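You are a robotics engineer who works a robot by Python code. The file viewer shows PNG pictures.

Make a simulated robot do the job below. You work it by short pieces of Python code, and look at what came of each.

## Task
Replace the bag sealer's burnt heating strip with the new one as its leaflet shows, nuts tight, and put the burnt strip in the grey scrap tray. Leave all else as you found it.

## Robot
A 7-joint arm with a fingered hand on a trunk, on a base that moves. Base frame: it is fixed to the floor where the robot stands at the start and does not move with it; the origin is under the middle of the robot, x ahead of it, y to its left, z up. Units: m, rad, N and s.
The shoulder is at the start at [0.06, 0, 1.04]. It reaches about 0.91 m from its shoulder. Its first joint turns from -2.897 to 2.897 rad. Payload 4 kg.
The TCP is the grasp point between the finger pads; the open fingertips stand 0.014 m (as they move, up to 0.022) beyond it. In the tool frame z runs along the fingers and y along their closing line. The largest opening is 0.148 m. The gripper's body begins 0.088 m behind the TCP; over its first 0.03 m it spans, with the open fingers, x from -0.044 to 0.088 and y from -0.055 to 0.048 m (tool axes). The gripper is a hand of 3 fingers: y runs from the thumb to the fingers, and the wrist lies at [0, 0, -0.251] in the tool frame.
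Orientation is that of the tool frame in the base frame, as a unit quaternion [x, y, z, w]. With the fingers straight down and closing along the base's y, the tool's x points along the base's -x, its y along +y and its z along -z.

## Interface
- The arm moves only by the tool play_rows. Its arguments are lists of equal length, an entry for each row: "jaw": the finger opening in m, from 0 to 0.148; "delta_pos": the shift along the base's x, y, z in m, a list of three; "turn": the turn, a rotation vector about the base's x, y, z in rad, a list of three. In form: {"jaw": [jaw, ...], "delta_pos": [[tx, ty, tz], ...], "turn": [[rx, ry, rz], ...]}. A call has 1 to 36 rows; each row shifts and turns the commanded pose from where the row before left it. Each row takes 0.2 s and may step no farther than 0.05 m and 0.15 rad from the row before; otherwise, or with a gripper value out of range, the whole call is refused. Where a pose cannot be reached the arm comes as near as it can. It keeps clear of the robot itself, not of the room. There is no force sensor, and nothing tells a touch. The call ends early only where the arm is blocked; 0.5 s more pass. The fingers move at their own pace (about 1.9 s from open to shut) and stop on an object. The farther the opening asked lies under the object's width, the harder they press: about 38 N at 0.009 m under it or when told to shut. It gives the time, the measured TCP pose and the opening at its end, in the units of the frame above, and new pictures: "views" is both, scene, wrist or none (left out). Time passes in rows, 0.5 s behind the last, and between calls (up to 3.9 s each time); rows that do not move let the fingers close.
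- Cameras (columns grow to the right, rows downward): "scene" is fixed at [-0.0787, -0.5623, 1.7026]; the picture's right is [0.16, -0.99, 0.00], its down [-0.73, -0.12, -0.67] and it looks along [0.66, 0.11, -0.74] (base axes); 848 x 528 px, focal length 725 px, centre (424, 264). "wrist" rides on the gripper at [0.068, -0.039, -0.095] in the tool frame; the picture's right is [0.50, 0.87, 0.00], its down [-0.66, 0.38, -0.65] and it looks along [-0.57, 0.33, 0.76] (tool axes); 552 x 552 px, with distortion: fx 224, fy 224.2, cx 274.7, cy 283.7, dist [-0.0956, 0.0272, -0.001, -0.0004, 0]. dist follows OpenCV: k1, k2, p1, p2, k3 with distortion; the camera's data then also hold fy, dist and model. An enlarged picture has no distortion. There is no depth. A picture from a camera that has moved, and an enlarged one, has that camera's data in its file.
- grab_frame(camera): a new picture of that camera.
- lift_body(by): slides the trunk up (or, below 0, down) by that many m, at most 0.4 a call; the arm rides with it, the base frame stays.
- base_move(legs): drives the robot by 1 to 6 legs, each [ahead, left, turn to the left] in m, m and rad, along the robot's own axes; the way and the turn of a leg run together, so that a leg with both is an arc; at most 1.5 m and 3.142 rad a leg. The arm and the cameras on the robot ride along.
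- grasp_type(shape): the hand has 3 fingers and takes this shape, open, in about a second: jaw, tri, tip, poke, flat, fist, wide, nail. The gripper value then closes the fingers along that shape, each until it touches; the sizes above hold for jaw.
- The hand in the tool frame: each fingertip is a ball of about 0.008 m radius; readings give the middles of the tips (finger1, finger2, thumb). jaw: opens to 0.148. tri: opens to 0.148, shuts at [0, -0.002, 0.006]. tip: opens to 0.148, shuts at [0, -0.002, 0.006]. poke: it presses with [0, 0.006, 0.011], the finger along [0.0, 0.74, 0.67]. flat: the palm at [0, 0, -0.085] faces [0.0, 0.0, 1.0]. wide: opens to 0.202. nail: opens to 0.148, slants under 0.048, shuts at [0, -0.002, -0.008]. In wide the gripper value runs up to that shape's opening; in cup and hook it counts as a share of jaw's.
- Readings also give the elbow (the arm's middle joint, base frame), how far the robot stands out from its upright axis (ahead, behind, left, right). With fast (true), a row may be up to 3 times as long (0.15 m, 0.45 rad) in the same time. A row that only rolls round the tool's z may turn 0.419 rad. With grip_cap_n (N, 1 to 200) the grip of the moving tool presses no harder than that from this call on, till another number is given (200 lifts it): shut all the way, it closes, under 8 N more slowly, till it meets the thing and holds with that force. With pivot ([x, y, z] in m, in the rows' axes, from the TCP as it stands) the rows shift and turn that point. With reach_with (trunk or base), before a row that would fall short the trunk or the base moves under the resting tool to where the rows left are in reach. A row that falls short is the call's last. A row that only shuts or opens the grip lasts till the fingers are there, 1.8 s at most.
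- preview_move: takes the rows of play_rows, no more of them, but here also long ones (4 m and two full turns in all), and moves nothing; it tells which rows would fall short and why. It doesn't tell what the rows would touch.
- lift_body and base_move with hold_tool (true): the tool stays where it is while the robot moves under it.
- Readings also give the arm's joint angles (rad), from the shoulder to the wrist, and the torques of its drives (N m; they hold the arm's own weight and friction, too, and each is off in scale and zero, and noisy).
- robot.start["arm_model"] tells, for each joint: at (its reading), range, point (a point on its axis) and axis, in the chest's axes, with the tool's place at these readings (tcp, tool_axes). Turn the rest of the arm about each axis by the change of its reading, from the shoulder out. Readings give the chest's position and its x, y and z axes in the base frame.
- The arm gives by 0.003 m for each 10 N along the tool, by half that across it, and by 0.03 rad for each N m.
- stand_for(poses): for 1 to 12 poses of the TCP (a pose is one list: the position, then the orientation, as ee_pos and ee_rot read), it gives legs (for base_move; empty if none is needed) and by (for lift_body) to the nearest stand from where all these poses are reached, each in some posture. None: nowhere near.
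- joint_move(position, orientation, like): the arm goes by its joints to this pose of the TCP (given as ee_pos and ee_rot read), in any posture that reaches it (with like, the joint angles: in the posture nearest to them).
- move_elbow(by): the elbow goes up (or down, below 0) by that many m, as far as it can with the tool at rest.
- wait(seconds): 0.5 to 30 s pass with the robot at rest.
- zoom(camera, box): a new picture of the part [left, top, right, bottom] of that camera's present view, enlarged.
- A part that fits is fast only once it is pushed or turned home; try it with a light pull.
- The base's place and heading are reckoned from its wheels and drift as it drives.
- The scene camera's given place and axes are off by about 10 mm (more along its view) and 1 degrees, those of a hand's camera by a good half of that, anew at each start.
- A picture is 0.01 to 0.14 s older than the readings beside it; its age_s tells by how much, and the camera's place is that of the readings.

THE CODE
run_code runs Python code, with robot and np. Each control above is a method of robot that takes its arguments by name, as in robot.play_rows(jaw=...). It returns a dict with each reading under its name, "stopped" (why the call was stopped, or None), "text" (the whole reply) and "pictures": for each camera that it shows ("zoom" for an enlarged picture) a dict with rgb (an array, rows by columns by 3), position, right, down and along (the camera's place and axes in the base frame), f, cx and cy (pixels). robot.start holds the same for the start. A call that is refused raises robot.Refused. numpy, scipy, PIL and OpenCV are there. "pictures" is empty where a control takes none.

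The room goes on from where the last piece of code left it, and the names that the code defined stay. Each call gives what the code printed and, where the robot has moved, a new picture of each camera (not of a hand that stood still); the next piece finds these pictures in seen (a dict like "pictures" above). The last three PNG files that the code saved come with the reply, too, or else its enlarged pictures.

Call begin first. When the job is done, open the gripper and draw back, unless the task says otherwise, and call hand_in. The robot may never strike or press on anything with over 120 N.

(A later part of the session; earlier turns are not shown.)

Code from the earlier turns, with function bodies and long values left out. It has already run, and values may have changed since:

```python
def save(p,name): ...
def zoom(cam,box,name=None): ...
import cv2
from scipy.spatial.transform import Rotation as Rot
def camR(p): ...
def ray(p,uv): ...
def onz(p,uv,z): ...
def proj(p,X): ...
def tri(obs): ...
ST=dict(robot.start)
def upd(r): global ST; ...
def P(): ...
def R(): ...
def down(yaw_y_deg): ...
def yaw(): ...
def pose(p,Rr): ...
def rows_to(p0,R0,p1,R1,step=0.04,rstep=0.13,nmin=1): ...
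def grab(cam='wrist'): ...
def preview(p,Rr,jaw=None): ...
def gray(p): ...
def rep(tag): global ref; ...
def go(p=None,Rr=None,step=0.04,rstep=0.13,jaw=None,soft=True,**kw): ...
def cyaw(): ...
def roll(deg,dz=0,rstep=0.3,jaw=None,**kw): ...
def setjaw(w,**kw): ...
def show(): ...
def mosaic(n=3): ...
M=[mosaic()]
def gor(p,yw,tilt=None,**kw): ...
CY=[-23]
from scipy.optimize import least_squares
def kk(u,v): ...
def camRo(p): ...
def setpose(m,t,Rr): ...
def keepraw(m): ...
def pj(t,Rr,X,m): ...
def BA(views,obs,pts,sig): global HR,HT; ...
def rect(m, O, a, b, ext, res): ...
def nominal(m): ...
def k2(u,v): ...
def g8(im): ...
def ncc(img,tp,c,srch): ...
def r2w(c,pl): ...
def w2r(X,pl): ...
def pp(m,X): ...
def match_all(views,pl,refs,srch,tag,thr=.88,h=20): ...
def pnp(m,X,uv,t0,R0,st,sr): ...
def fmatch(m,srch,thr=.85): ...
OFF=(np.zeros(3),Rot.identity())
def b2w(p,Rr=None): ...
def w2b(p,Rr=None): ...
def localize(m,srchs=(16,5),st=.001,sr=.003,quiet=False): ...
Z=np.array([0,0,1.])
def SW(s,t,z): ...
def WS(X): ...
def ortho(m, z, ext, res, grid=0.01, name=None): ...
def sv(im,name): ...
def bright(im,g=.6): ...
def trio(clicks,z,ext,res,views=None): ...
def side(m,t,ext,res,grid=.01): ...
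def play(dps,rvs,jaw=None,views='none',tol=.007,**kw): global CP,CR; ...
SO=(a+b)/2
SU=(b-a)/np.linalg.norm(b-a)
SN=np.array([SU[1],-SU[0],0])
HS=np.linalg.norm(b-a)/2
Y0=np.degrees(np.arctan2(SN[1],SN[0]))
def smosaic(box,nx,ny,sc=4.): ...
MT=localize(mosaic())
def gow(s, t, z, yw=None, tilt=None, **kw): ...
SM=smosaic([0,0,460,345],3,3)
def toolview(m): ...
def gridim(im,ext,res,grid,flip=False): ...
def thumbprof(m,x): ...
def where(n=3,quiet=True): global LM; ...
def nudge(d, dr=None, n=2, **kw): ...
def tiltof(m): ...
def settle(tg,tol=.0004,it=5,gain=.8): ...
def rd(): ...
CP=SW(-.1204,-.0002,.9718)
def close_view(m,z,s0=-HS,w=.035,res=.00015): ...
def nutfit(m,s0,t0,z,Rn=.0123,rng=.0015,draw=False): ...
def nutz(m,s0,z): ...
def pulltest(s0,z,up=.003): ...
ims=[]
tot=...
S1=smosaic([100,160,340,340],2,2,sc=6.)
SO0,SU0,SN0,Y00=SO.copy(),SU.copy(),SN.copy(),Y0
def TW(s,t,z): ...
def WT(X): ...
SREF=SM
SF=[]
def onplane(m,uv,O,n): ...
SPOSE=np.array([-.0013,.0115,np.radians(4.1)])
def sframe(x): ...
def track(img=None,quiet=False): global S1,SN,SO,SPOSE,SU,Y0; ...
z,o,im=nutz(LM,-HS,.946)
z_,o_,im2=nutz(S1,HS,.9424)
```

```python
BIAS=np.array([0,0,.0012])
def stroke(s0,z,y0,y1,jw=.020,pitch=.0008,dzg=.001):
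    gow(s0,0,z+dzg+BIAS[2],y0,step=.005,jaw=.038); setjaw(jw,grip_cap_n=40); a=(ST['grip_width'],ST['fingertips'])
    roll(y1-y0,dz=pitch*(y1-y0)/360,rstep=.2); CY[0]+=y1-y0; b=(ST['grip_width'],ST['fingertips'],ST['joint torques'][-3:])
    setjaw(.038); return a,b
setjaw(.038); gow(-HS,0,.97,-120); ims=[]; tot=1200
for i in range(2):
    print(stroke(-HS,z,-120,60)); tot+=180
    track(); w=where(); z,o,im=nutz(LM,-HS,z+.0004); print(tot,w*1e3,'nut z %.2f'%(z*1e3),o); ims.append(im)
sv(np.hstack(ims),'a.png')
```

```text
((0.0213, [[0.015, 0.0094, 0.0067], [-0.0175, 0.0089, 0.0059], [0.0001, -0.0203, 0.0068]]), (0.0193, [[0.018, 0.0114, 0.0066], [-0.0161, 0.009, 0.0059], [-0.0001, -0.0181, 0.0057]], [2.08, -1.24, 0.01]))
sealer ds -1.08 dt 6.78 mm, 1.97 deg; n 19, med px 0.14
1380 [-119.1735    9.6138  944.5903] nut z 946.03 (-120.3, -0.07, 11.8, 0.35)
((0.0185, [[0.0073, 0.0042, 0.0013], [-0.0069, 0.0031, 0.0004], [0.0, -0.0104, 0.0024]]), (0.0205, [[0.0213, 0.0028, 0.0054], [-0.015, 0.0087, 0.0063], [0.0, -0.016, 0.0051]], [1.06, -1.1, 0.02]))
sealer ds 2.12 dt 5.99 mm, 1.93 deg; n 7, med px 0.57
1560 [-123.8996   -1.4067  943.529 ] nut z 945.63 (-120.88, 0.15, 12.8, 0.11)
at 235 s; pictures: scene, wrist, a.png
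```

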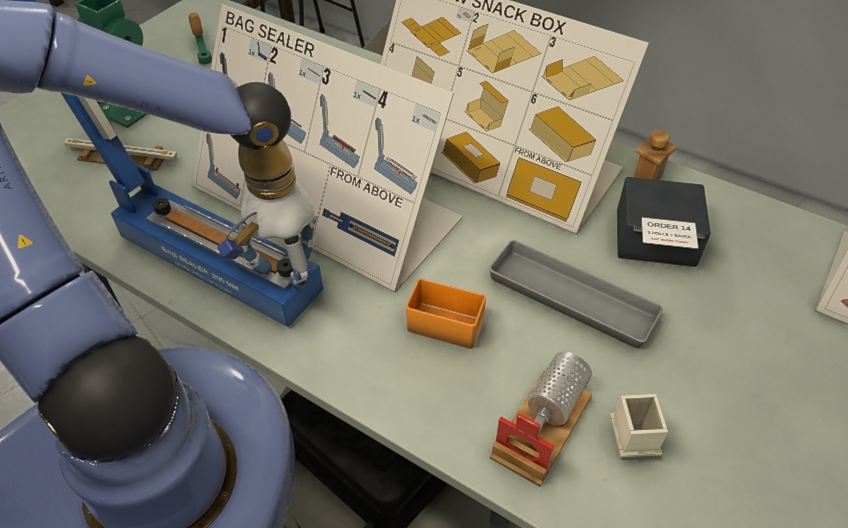

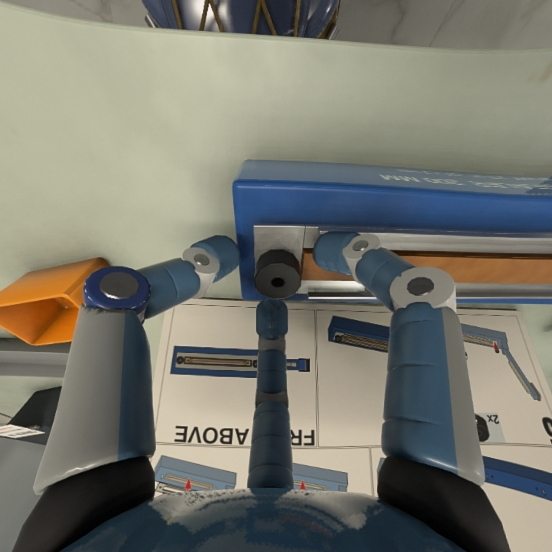

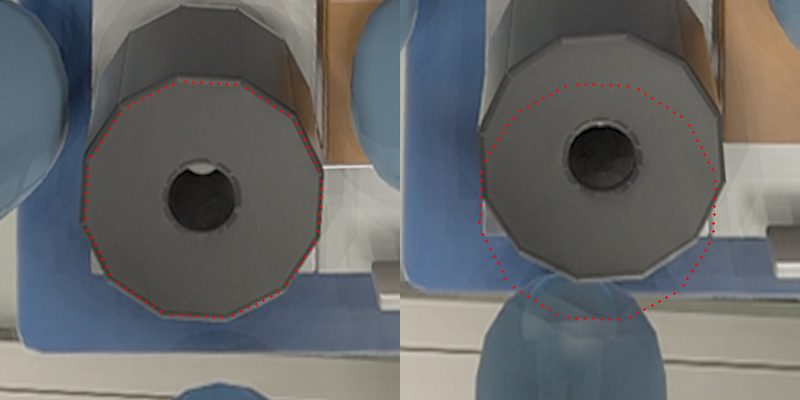

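```python
print(ST['text']); print(WS(CP)*1e3)
nudge([0,0,.035],n=8); show(); w=where(quiet=False)
gow(-.2,0,1.03); track(); track(S1); w=where(quiet=False)
sv(bright(np.vstack([ortho(v,.9245,[-.18,.2,-.05,.05],.0002) for v in (LM,S1)])),'a.png')
```

```text
clock: 235.4
ee_pos: [0.5465, -0.285, 0.9443]
ee_rot: [0.435, 0.901, 0.0, -0.001]
grip_width: 0.0429
shape: tri
fingertips: [[0.028, 0.0179, 0.0061], [-0.0234, 0.0126, 0.006], [-0.0002, -0.0274, 0.0051]]
joint angles: [-1.374, 0.787, -1.367, 2.288, 1.007, 0.965, -1.73]
joint torques: [-0.16, -10.09, -5.88, -6.13, 0.87, -1.03, 0.16]
elbow: [0.3855, -0.0581, 1.364]
joints allow a turn about the tool's z of: [4.887, -3.316]
trunk travel left (down, up): [-0.566, 0.024]
robot x, y, heading: [0.1623, -0.2175, -0.412]
stands out: [0.448, 0.347, 0.331, 0.327]
chest position: [0.1615, -0.2149, 1.1307]
chest axes: [[0.917, -0.399, 0.0005], [0.399, 0.917, -0.0001], [-0.0004, 0.0002, 1.0]]
[-123.8338    0.7592  948.6266]
t 237.7 pos [ 0.5484 -0.2844  0.9807] err mm [-0.4563  2.0742 -2.9266] rerr [ 0.0018 -0.0009  0.0041] yaw 37.8 w 0.0381 q [-1.454, 0.752, -1.496, 2.253, 0.909, 1.047, -1.655]
loc n 64 med 0.11 sd mm [0.0442 0.0848 0.1041] TCP [ 0.5492 -0.2856  0.9802] -cmd mm [ 0.3708  0.886  -3.4155] rot [ 0.002  -0.0015  0.004 ]
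sealer ds 2.01 dt 3.12 mm, 0.92 deg; n 22, med px 0.11
sealer ds 2.02 dt 3.12 mm, 0.92 deg; n 22, med px 0.10
loc n 70 med 0.11 sd mm [0.0844 0.0915 0.135 ] TCP [ 0.5186 -0.3549  1.0258] -cmd mm [-0.3864  1.6519 -4.1821] rot [ 0.003  -0.0022  0.0042]
at 239 s; pictures: scene, wrist, a.png
```

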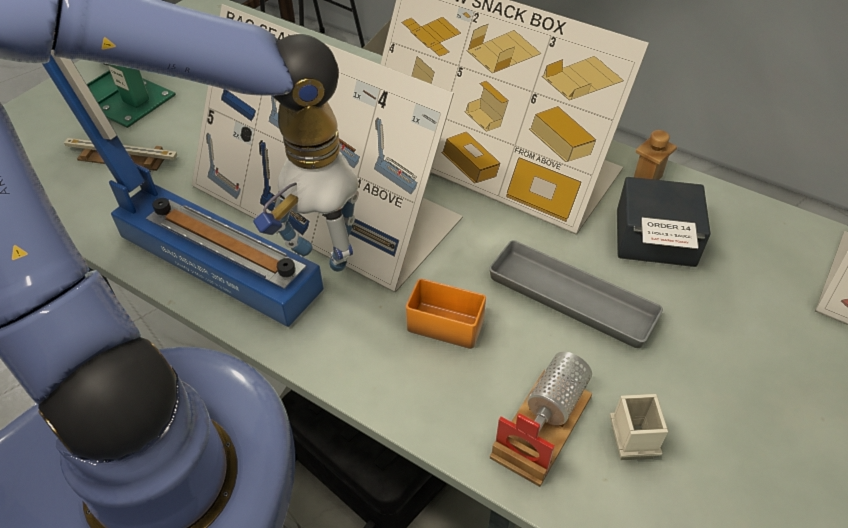

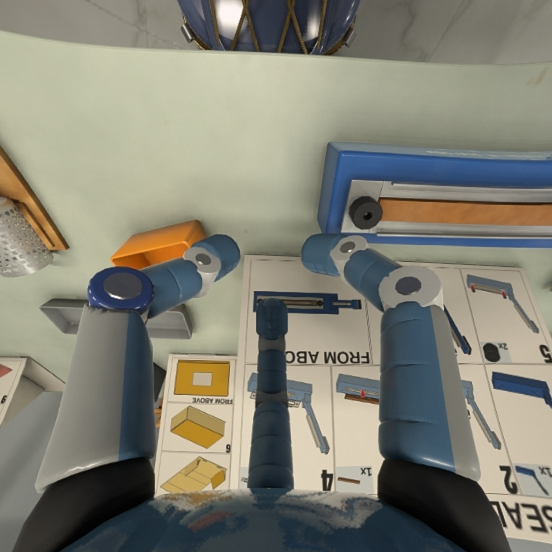

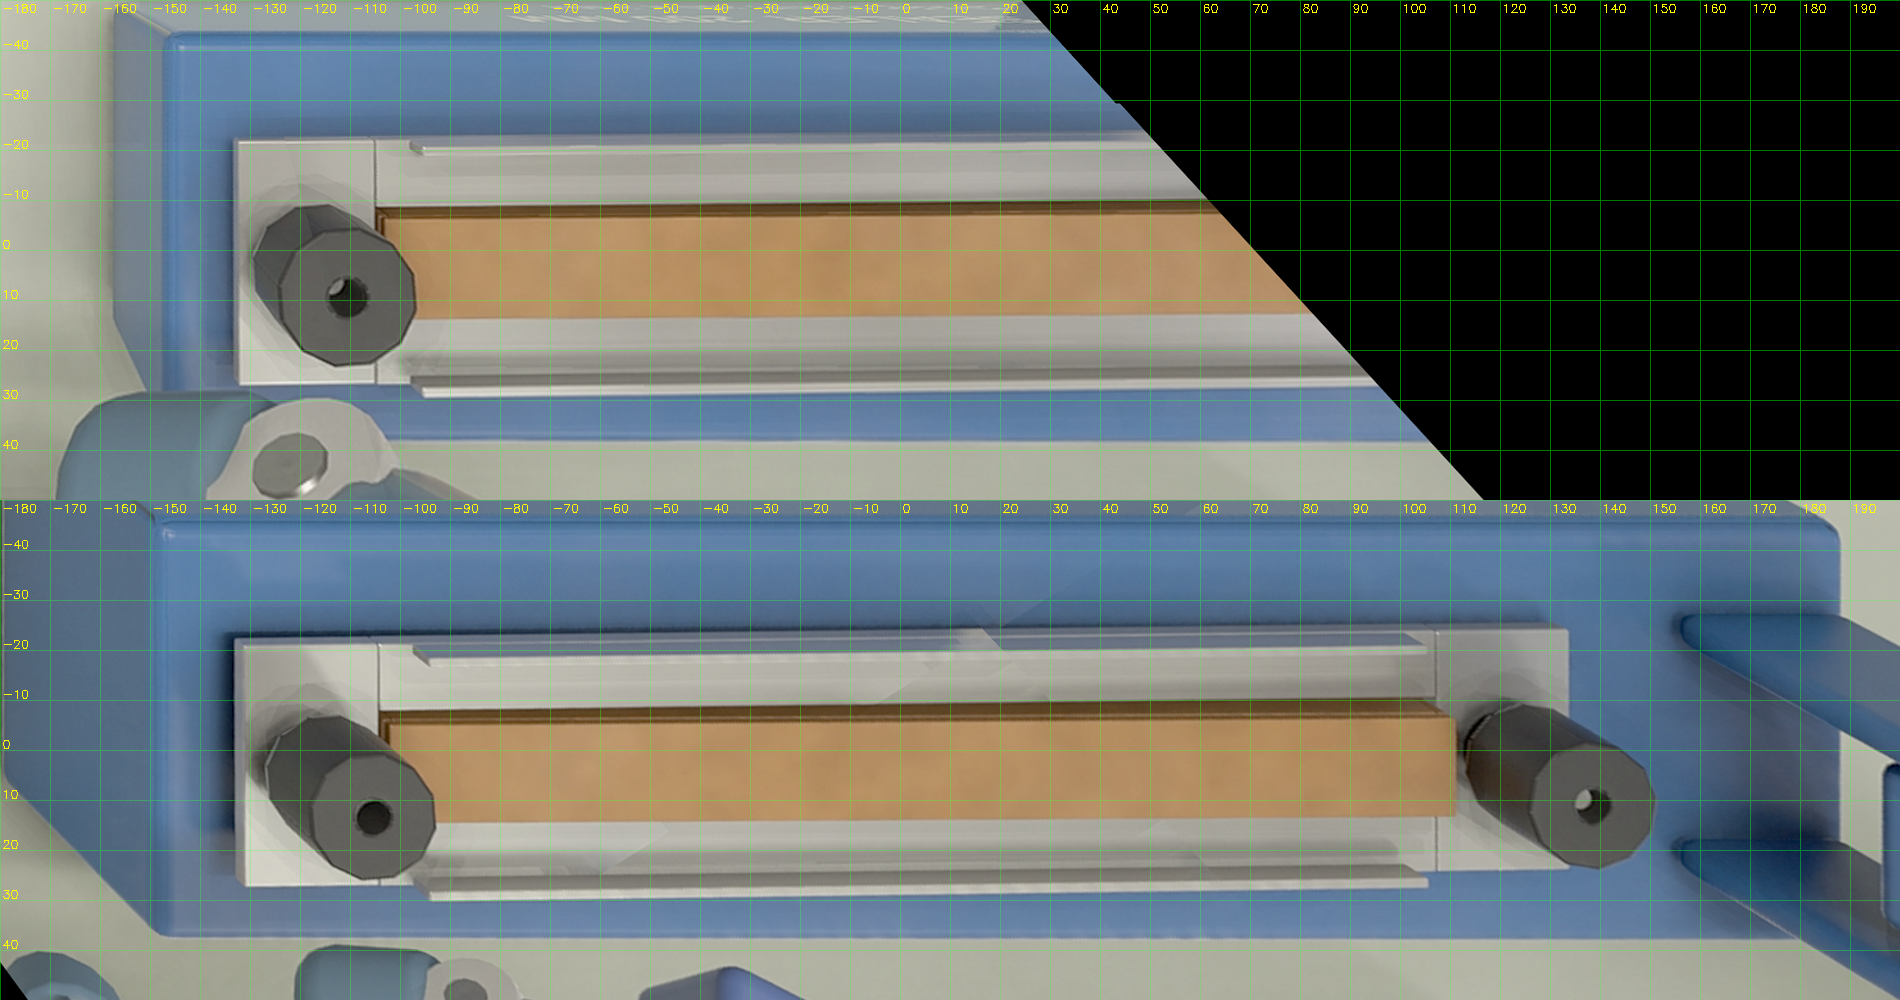

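```python
def resync(gain=1.):
    global CP
    CP=CP+gain*(w2b(LM['T'][0])-CP)
resync()
def place(tg,tol=(.0008,.0008,.0007),it=4,verbose=False):
    # bring the true TCP to tg (sealer axes), in free air
    global CP
    for i in range(it):
        w=where(); e=np.array(tg)-w
        if verbose: print('  at',w*1e3)
        if np.all(np.abs(e)<tol) or i==it-1: break
        nudge(e*.75)
    CP=CP+.6*(w2b(LM['T'][0])-CP)
    return w
def tipr(): return np.array([np.hypot(t[0],t[1]) for t in ST['fingertips']])*1e3
def safetrack():
    global SPOSE,SO,SU,SN,Y0
    old=SPOSE.copy(); track(quiet=True); d=SPOSE-old
    mv=max(abs(d[1]+d[2]*HS),abs(d[1]-d[2]*HS),abs(d[0]))
    if mv>.0004: print('SEALER MOVED',d*[1e3,1e3,57.3])
    return mv
def stroke(s0,z,y0,y1,jw=.020,pitch=.0008,dzg=.003,rstep=.2):
    gow(s0,0,z+dzg+.001,y0,step=.005,jaw=.04); w=place([s0,0,z+dzg])
    setjaw(jw,grip_cap_n=40); r0=tipr()
    if r0.min()<15 or r0.max()>23: raise RuntimeError('odd grip %s'%r0)
    n=int(np.ceil(abs(y1-y0)/61)); log=[]
    for k in range(n):
        roll((y1-y0)/n,dz=pitch*(y1-y0)/360/n,rstep=rstep); CY[0]+=(y1-y0)/n
        tq=ST['joint torques']; e=rd()-np.array([s0,0,z+dzg])*1e3; log.append((np.round(e,1).tolist(),tq[-3:]))
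        if np.hypot(tq[4],tq[5])>1.7 or np.abs(e).max()>3.5: print(log); setjaw(.04); raise RuntimeError('side load')
    print(' start',np.round(w*1e3,1),'tips',np.round(r0,1),np.round(tipr(),1),log)
    setjaw(.04)
gow(-HS,0,.975,-120,jaw=.04); w=place([-HS,0,.975]); z,o,im=nutz(LM,-HS,.946); print(w,z,o); ims=[im]
tot=1500
stroke(-HS,z,-120,60); tot+=180
safetrack(); w=where(); z,o,im=nutz(LM,-HS,z+.0004); print(tot,w*1e3,'nut z %.2f'%(z*1e3),o); ims.append(im)
sv(np.hstack(ims),'a.png')
```

```text
[-0.1211 -0.0007  0.9752] 0.9482135495348694 (-119.44, 0.46, 19.9, 0.52)
 start [-119.8   -0.   951.6] tips [17.8 16.4 16.9] [17.2 16.5 16.9] [([0.2, -0.5, 1.1], [-0.14, -0.01, 0.01]), ([-0.3, -0.8, 0.5], [-1.0, 0.13, -0.05]), ([0.2, -0.5, 0.7], [-0.97, -0.53, -0.05])]
1680 [-122.08      0.2528  951.1844] nut z 946.93 (-120.92, 0.34, 23.1, 0.44)
at 255 s; pictures: scene, wrist, a.png
```

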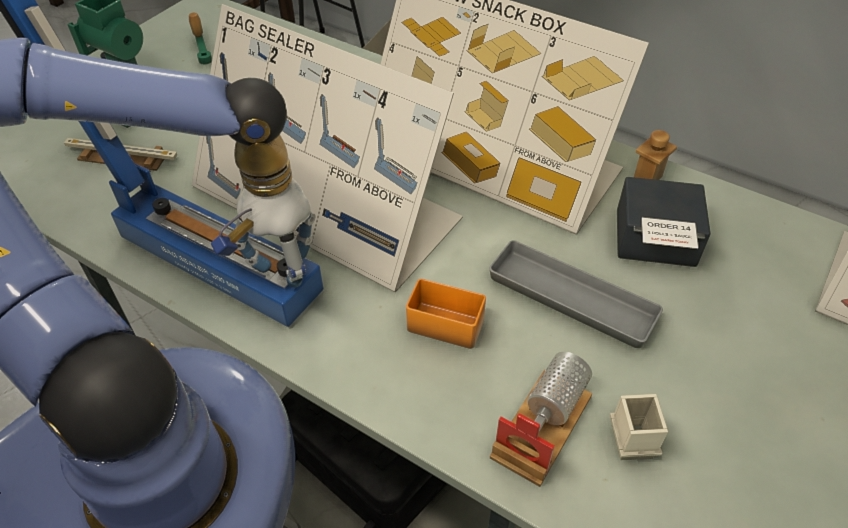

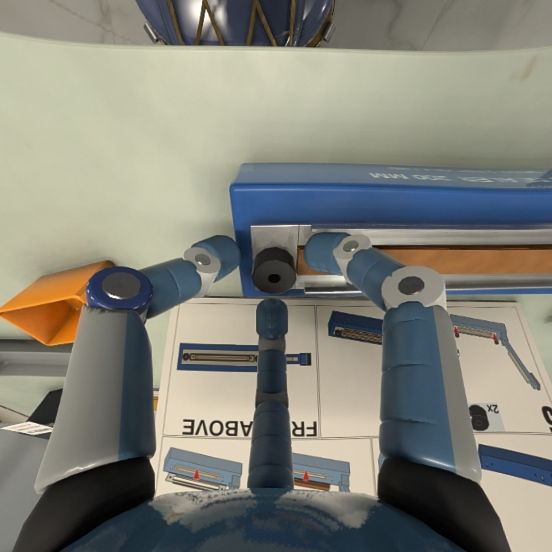

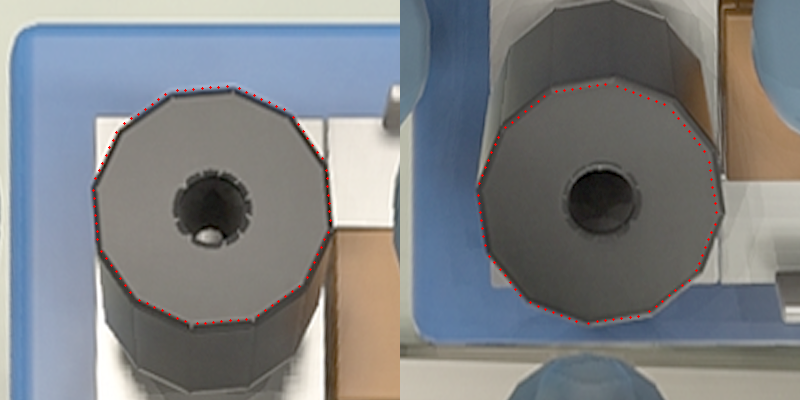

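```python
w=place([-HS,0,z+.002]); setjaw(.0205,grip_cap_n=6); print(w*1e3,tipr())
nudge([0,0,.003],n=3); w=where(); z2,o,im=nutz(LM,-HS,z+.002); print(w*1e3,WS(CP)*1e3,z2,o,ST['joint torques'])
sv(im,'a.png'); zoom('scene',[225,215,345,305],'b.png')
```

```text
[-120.1394   -0.3536  949.0784] [18.0624 18.3412 17.3003]
[-120.0043   -0.4955  952.2992] [-119.338    -0.2836  952.0634] 0.9511247173005751 (-120.45, 0.02, 21.9, 0.34) [-0.61, -10.75, -6.19, -3.18, -0.11, 0.01, -0.02]
at 258 s; pictures: scene, wrist, a.png, b.png
```

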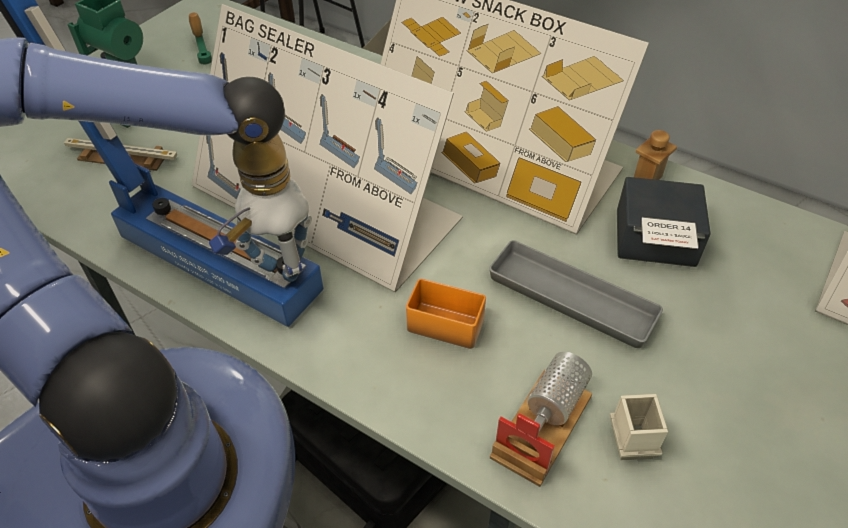

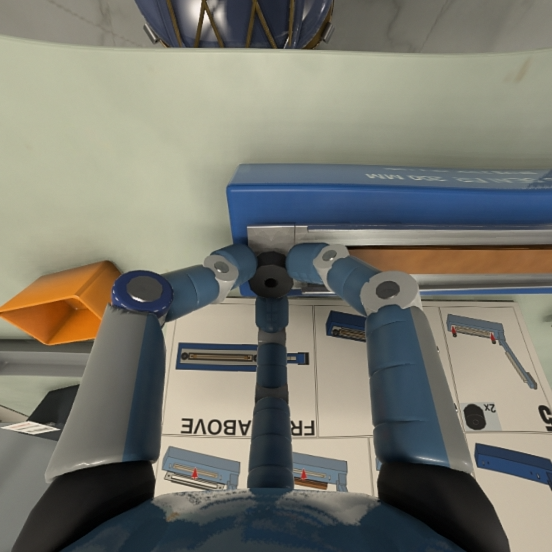

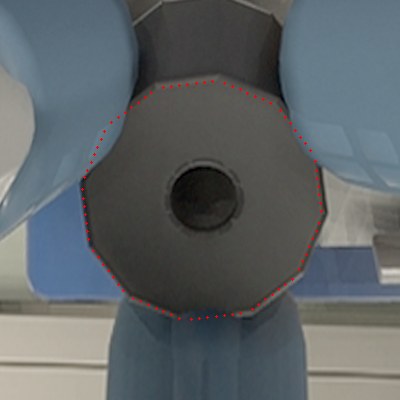

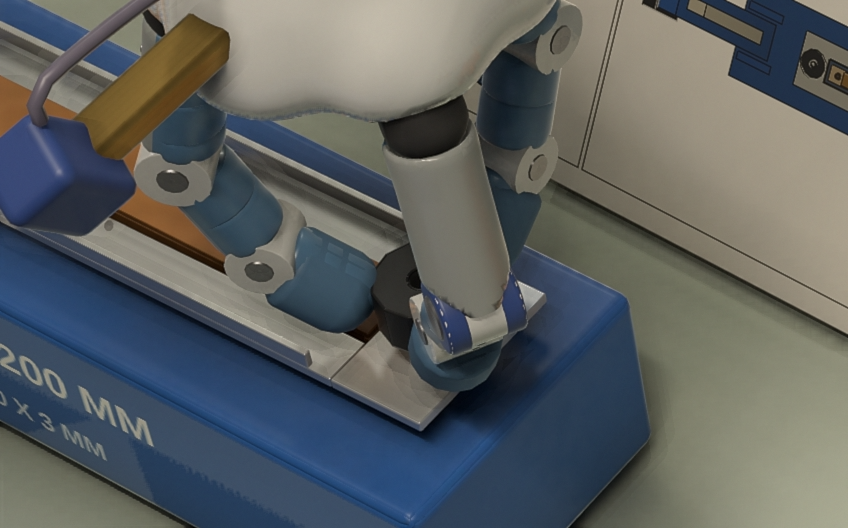

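```python
nudge([0,0,.018],n=9); print(ST['grip_width'],tipr()); zoom('scene',[225,215,345,305],'b.png')
nudge([0,0,.02],n=5); w=where(); safetrack()
def hp(im):
    g=np.log(g8(im)+1); return cv2.GaussianBlur(g,(0,0),2)-cv2.GaussianBlur(g,(0,0),10)
for a,b,c in [(M[14],MT,(-.23,.068)),(M[14],M[0],(-.23,.068)),(M[3],M[0],(-.23,.068)),(M[2],M[13],(-.23,.068))]:
    zs=np.arange(.855,.875,.0005); sc=[]
    for zz in zs:
        A,B=[hp(rect(v,TW(c[0],c[1],zz),SU0,SN0,[-.012,.012,-.012,.012],.0003)) for v in (a,b)]
        sc.append(np.corrcoef(A.ravel(),B.ravel())[0,1])
    print(zs[np.argmax(sc)],max(sc))
sv(bright(ortho(S1,.9245,[-.18,.2,-.05,.05],.0002)),'a.png'); save(S1,'c.png')
```

```text
0.023 [18.0624 18.3412 17.3003]
0.8599999999999994 0.9146648840508675
0.8594999999999995 0.9210792729957834
0.8599999999999994 0.9532636017801032
0.8659999999999988 0.8006896121819929
at 262 s; pictures: scene, wrist, b.png, a.png, c.png
```

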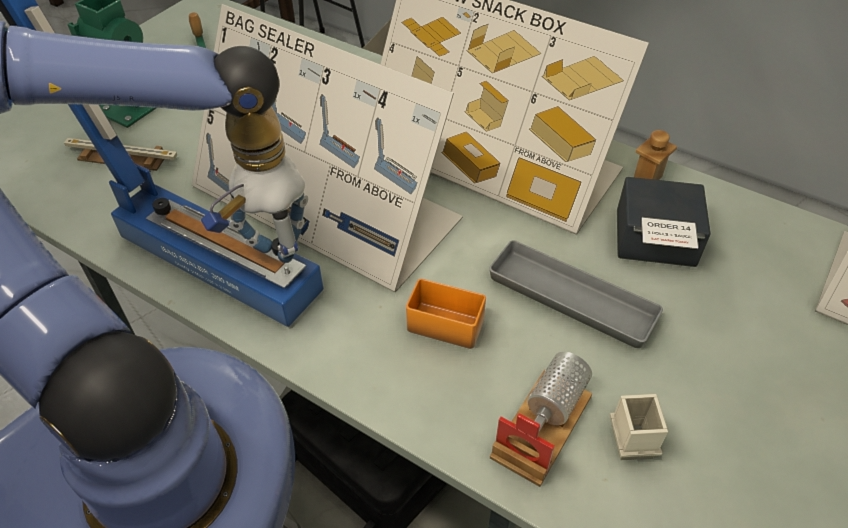

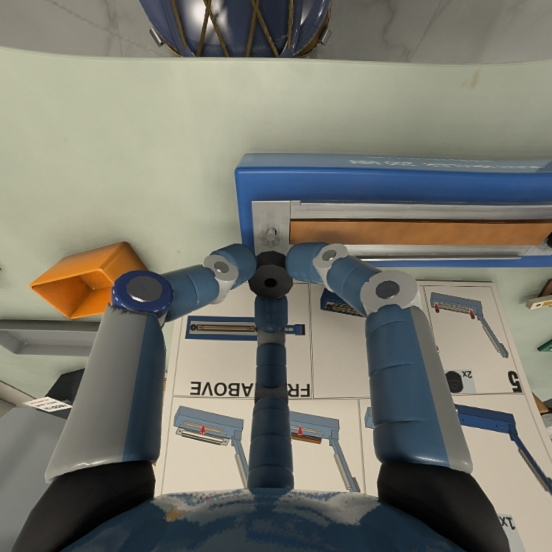

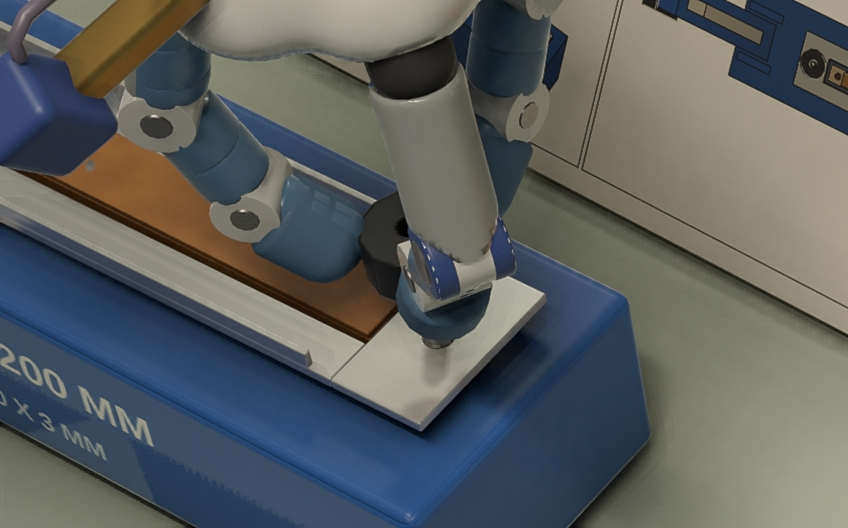

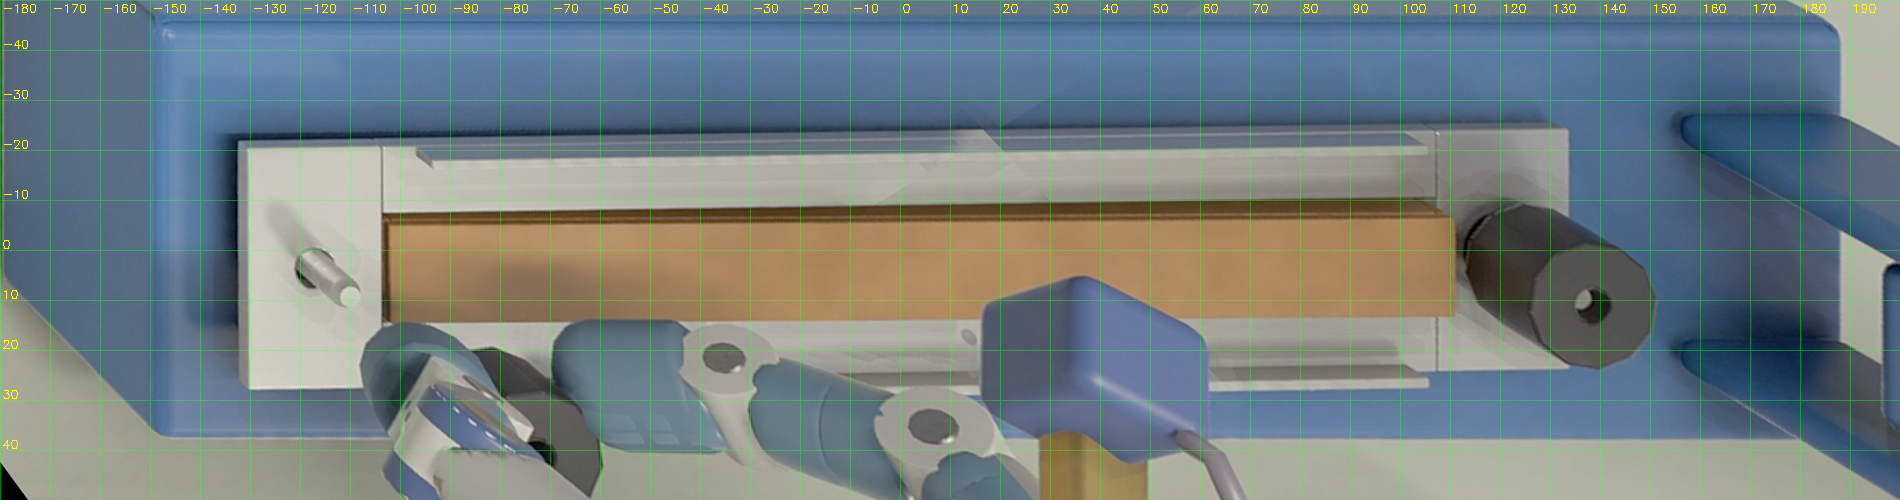

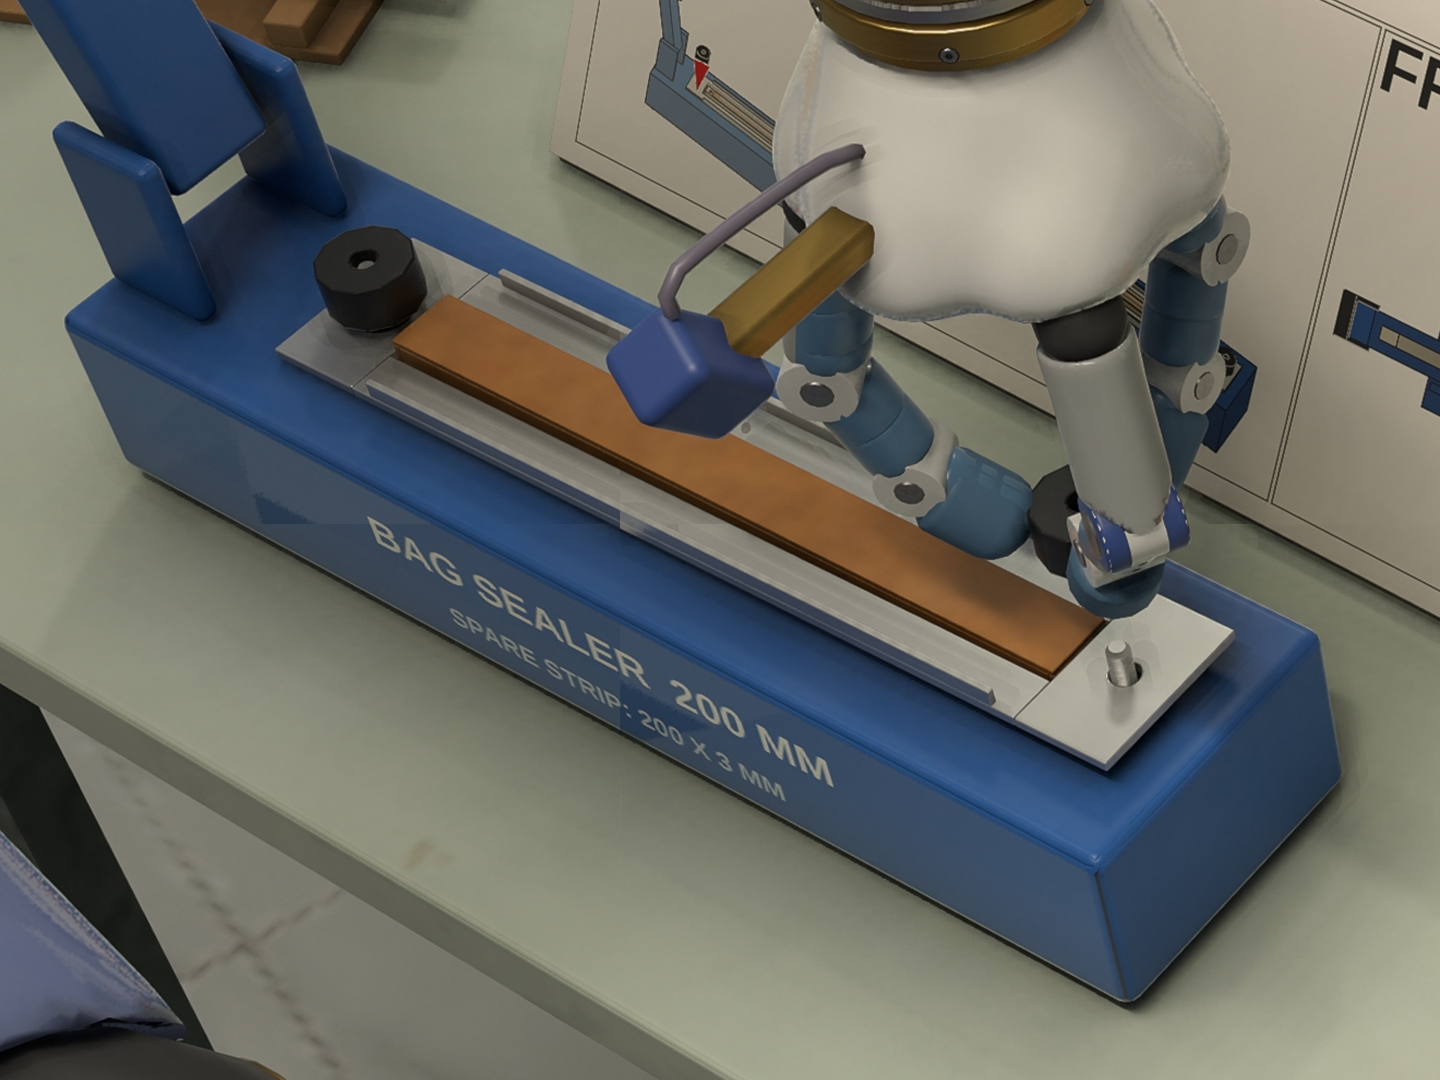

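```python
def got(s,t,z,yw=None,**kw):
    if yw is not None:
        d=yw+Y00-np.degrees(OFF[1].as_rotvec()[2])-CY[0]
        if abs(d)>1e-6: roll(d,rstep=.2)
        CY[0]+=d
    return go(w2b(TW(s,t,z)),down(CY[0]),**kw)
def rt(): return WT(b2w(P()))*1e3
m_nutR=LM
got(-.15,0,1.02); got(-.45,-.02,1.03,step=.03); got(-.70,-.045,1.02,step=.03); show()
got(-.70,-.045,.93,step=.02); show(); print(rt(),tipr(),ST['elbow'])
```

```text
t 268.7 pos [ 0.2594 -0.7896  1.0178] err mm [ 0.5364  0.4236 -2.2   ] rerr [0.0009 0.0018 0.0046] yaw 36.8 w 0.0227 q [0.487, 0.981, -1.15, 1.304, 0.878, 1.388, -2.646]
t 270.6 pos [ 0.2599 -0.7899  0.9305] err mm [1.0364 0.1236 0.5   ] rerr [-0.0009  0.0027  0.0046] yaw 36.8 w 0.0228 q [0.492, 1.093, -1.077, 1.393, 0.976, 1.229, -2.707]
[-699.4591  -44.1073  930.5   ] [17.9246 18.3412 16.5076] [0.3802, -0.501, 1.2688]
at 271 s; pictures: scene, wrist
```

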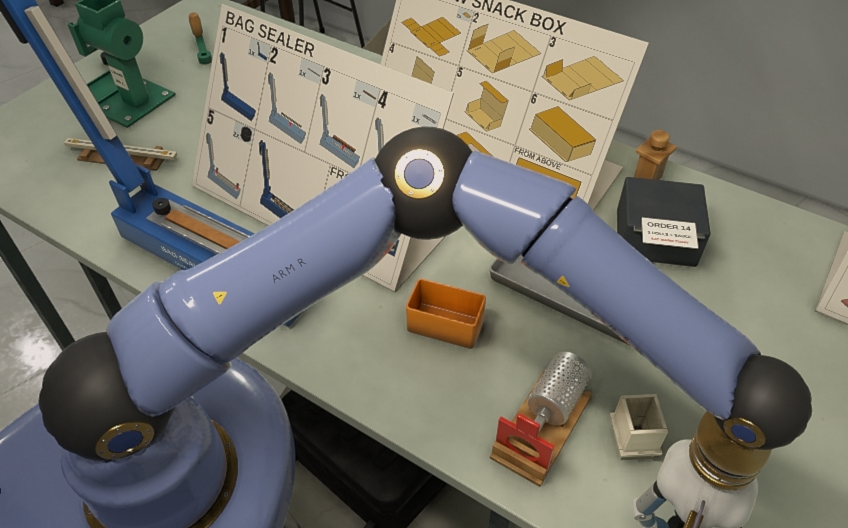

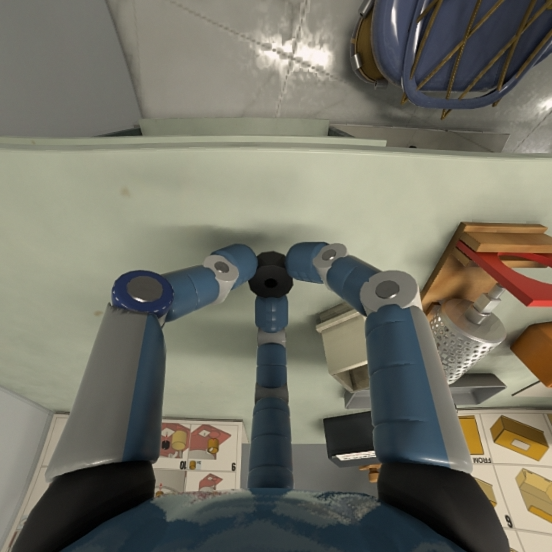

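```python
got(-.70,-.045,.89,step=.01); print(rt())
got(-.70,-.045,.8785,step=.003); print(rt(),ST['joint torques'])
setjaw(.036); got(-.70,-.045,.93,step=.01); print(rt()); 
mN1=mosaic(); keepraw(mN1); nominal(mN1)
X=WS(TW(-.70,-.045,0)); o,im=nutfit(mN1,X[0],X[1],.878,Rn=.0121,rng=.003); print(o,WT(SW(o[0]*1e-3,o[1]*1e-3,0))); sv(im,'a.png')
got(-.70,-.045,1.03); got(-.4,-.02,1.04); got(-.1,0,1.03); show()
```

```text
[-700.9148  -45.8626  890.6   ]
[-700.2451  -44.6291  879.2   ] [-0.96, -16.96, -5.58, -3.2, -0.14, -0.14, -0.03]
[-700.2373  -43.6443  929.6   ]
(-701.03, -58.24, 22.5, 0.54) [-0.6999 -0.0439  0.    ]
t 282.8 pos [ 0.5492 -0.2596  1.0279] err mm [ 1.3543  2.679  -2.1   ] rerr [-0.0018  0.0054  0.0028] yaw 36.7 w 0.0362 q [-1.567, 1.028, -1.784, 2.201, 1.007, 1.41, -1.696]
at 283 s; pictures: scene, wrist, a.png
```

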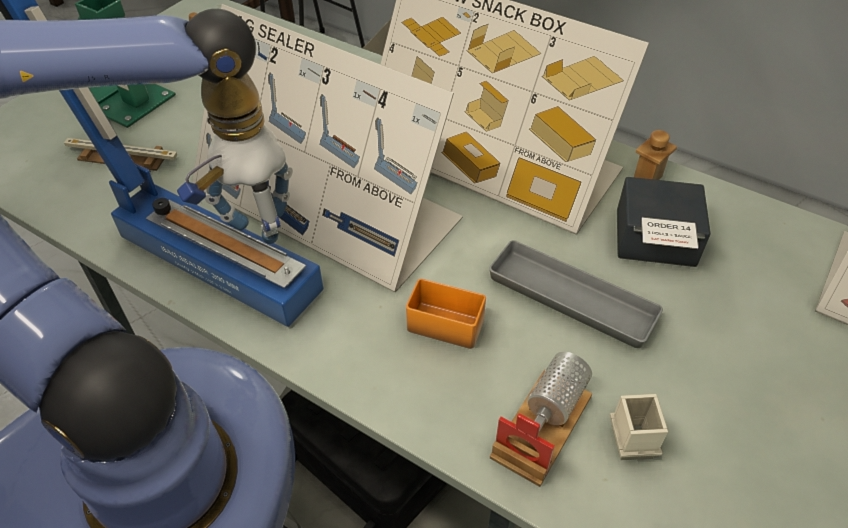

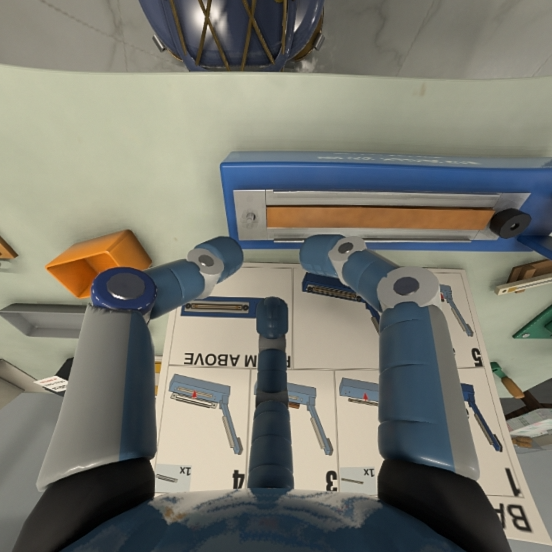

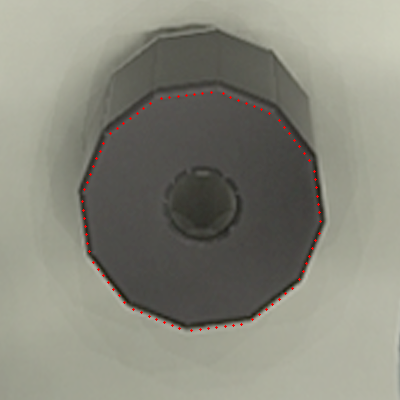

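```python
upd(robot.move_elbow(by=0.06))
TL=lambda: .035*SN
gow(0,0,1.0,90); w=place([0,0,1.0],it=1); print(w); track()
gow(.08,0,.968,tilt=TL(),step=.02); w=place([.08,0,.968],it=2); print(w,tiltof(LM))
gow(HS-.008,0,.966,tilt=TL(),step=.006); w=where(); print(w*1e3,ST['joint torques'],ST['elbow'])
zoom('scene',[40,20,280,260],'a.png'); sv(cv2.resize(LM['rgb'],(1200,1200),interpolation=cv2.INTER_AREA),'b.png')
```

```text
[ 0.0009 -0.0013  0.998 ]
sealer ds 2.00 dt 3.12 mm, 0.92 deg; n 21, med px 0.11
[0.0797 0.0006 0.9679] (array([ 0.0312, -0.0022]), np.float64(90.18133731602762))
[113.4844   0.5086 966.2156] [-0.37, -13.79, -6.19, -3.97, -0.04, 0.01, -0.07] [0.3394, 0.0143, 1.3208]
at 290 s; pictures: scene, wrist, a.png, b.png
```

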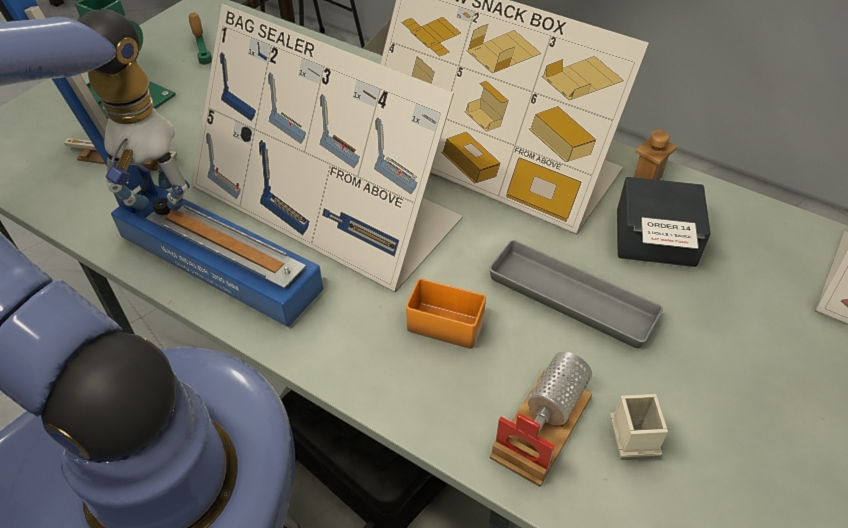

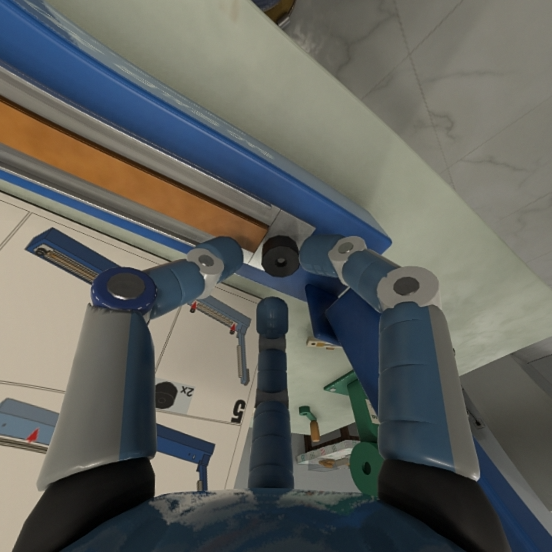

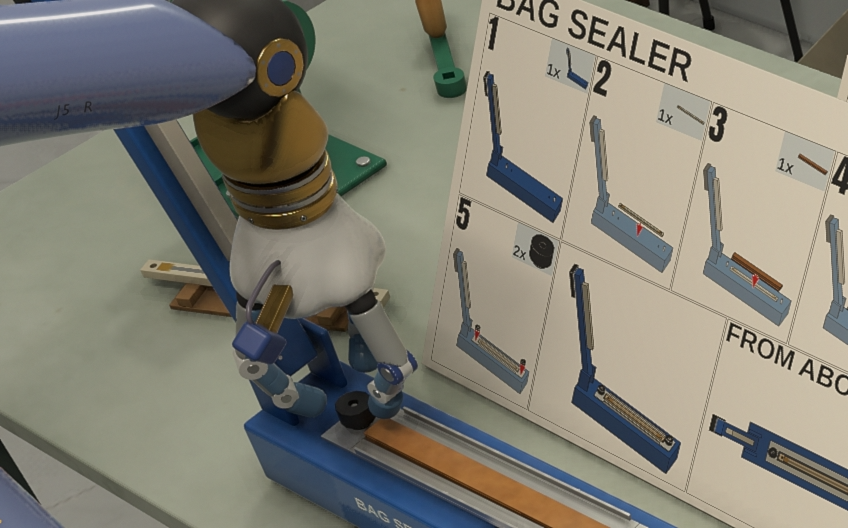

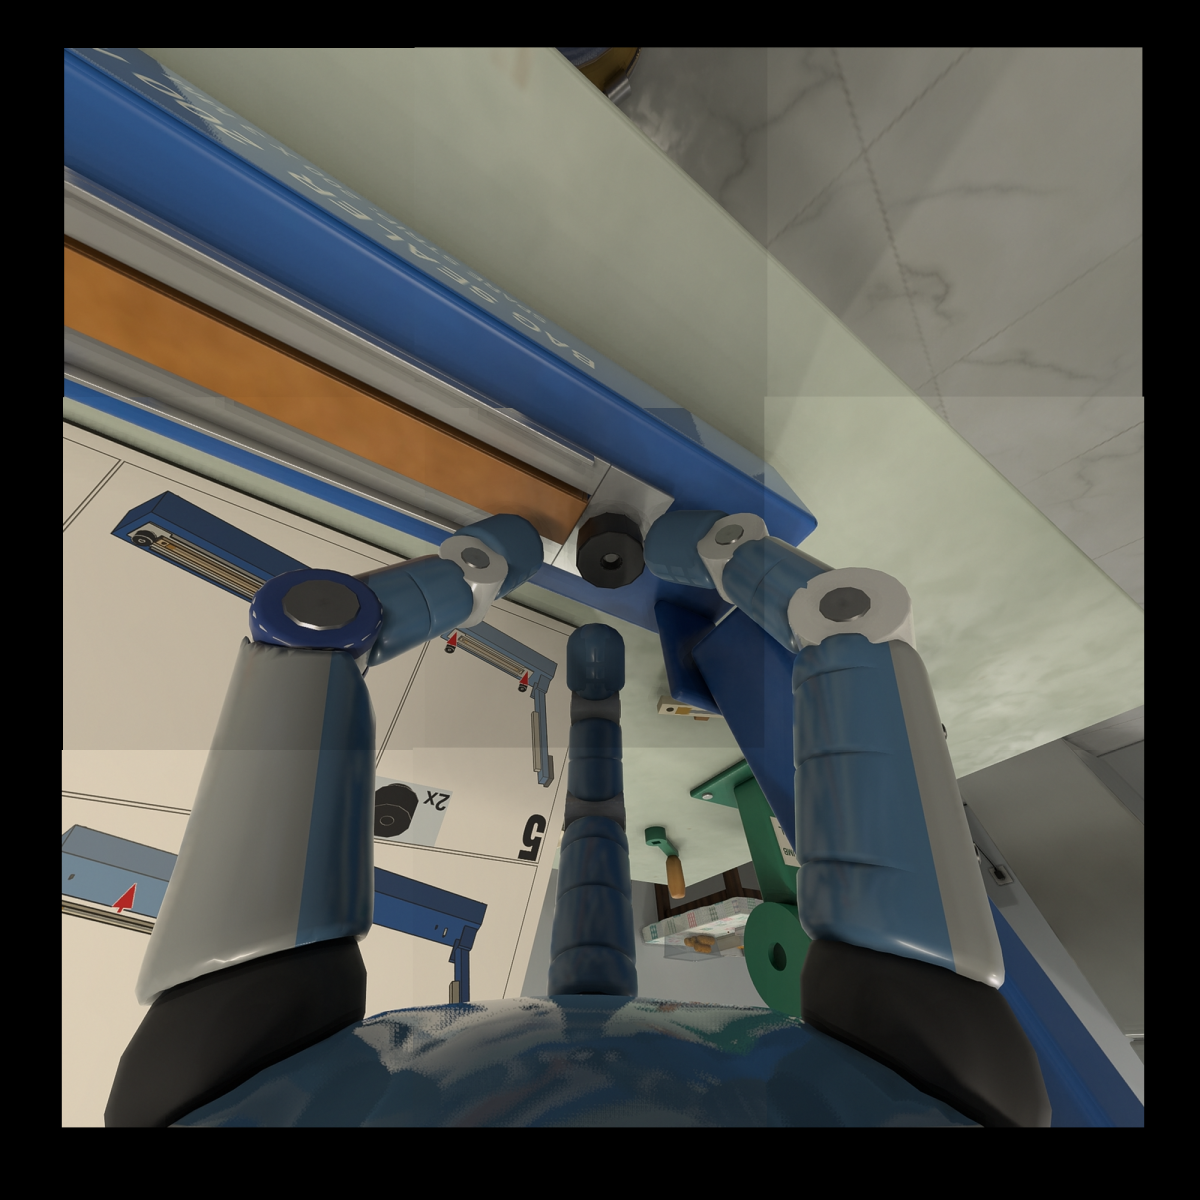

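```python
def boxd(p,lo,hi): return np.linalg.norm(np.maximum(0,np.maximum(lo-p,p-hi)),axis=1)
def clearance(yw,opening,zt=946.5,tilt=.033):
    f=(opening-24)/21.
    pl=np.array([[19+11*f,-6],[30+10*f,13.5],[51.5+6.5*f,39.5+2.5*f],[38,92]])
    pts_=np.vstack([np.linspace(pl[i],pl[i+1],12) for i in range(3)]); out=[]
    for a in (30,150,270):
        an=np.radians(a-yw); P_=np.stack([pts_[:,0]*np.cos(an),pts_[:,0]*np.sin(an),pts_[:,1]],1)
        P_=np.stack([P_[:,0]-tilt*P_[:,2]+120.6,P_[:,1],P_[:,2]+tilt*P_[:,0]+zt],1); A=P_.copy();A[:,1]=abs(A[:,1])
        ch=boxd(A,np.array([158,19,900]),np.array([190,26,974])).min()-10
        c,s_=np.cos(np.radians(17)),np.sin(np.radians(17)); d=P_-[166,0,953]; L=np.stack([d[:,0]*c-d[:,2]*s_,d[:,1],d[:,0]*s_+d[:,2]*c],1)
        lv=boxd(L,np.array([0,-16,0]),np.array([20,16,320])).min()-10; pd=boxd(L,np.array([-20,-7,86]),np.array([0,7,280])).min()-10
        out.append(np.round([ch,lv,pd],1))
    return np.min(out,0)
for yw in (90,80,75,70,65,60): print(yw,clearance(yw,20),clearance(yw,34))
setjaw(.034)
gow(HS,0,.955,tilt=TL(),step=.004); w=place([HS,0,.955],it=2); print(w*1e3,ST['joint torques'])
gow(HS,0,.9475,tilt=TL(),step=.003); w=place([HS,0,.9468],it=3); print(w*1e3,ST['joint torques'],tiltof(LM))
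z,o,im=nutz(LM,HS,.9424); print(z,o); sv(im,'b.png')
zoom('scene',[90,100,240,250],'a.png')
```

```text
90 [10.2 23.6 34. ] [10. 22. 34.]
80 [ 3.3 19.1 27.3] [ 2.6 16.6 27.3]
75 [-0.1 16.5 24. ] [-1.2 14.  24. ]
70 [-3.  13.4 20.8] [-4.9 11.5 20.8]
65 [-4.9  9.8 17.7] [-7.7  8.4 17.7]
60 [-6.3  5.8 14.7] [-9.7  4.7 14.6]
[121.2768   0.8007 955.7382] [-0.5, -13.57, -6.32, -3.89, -0.09, 0.06, -0.02]
[120.4962   0.2803 947.0901] [-0.35, -13.66, -6.08, -3.7, -0.05, -0.03, -0.03] (array([ 0.0302, -0.0006]), np.float64(90.1447565999571))
0.9429397473976038 (120.38, -0.04, 6.3, 0.46)
at 294 s; pictures: scene, wrist, b.png, a.png
```

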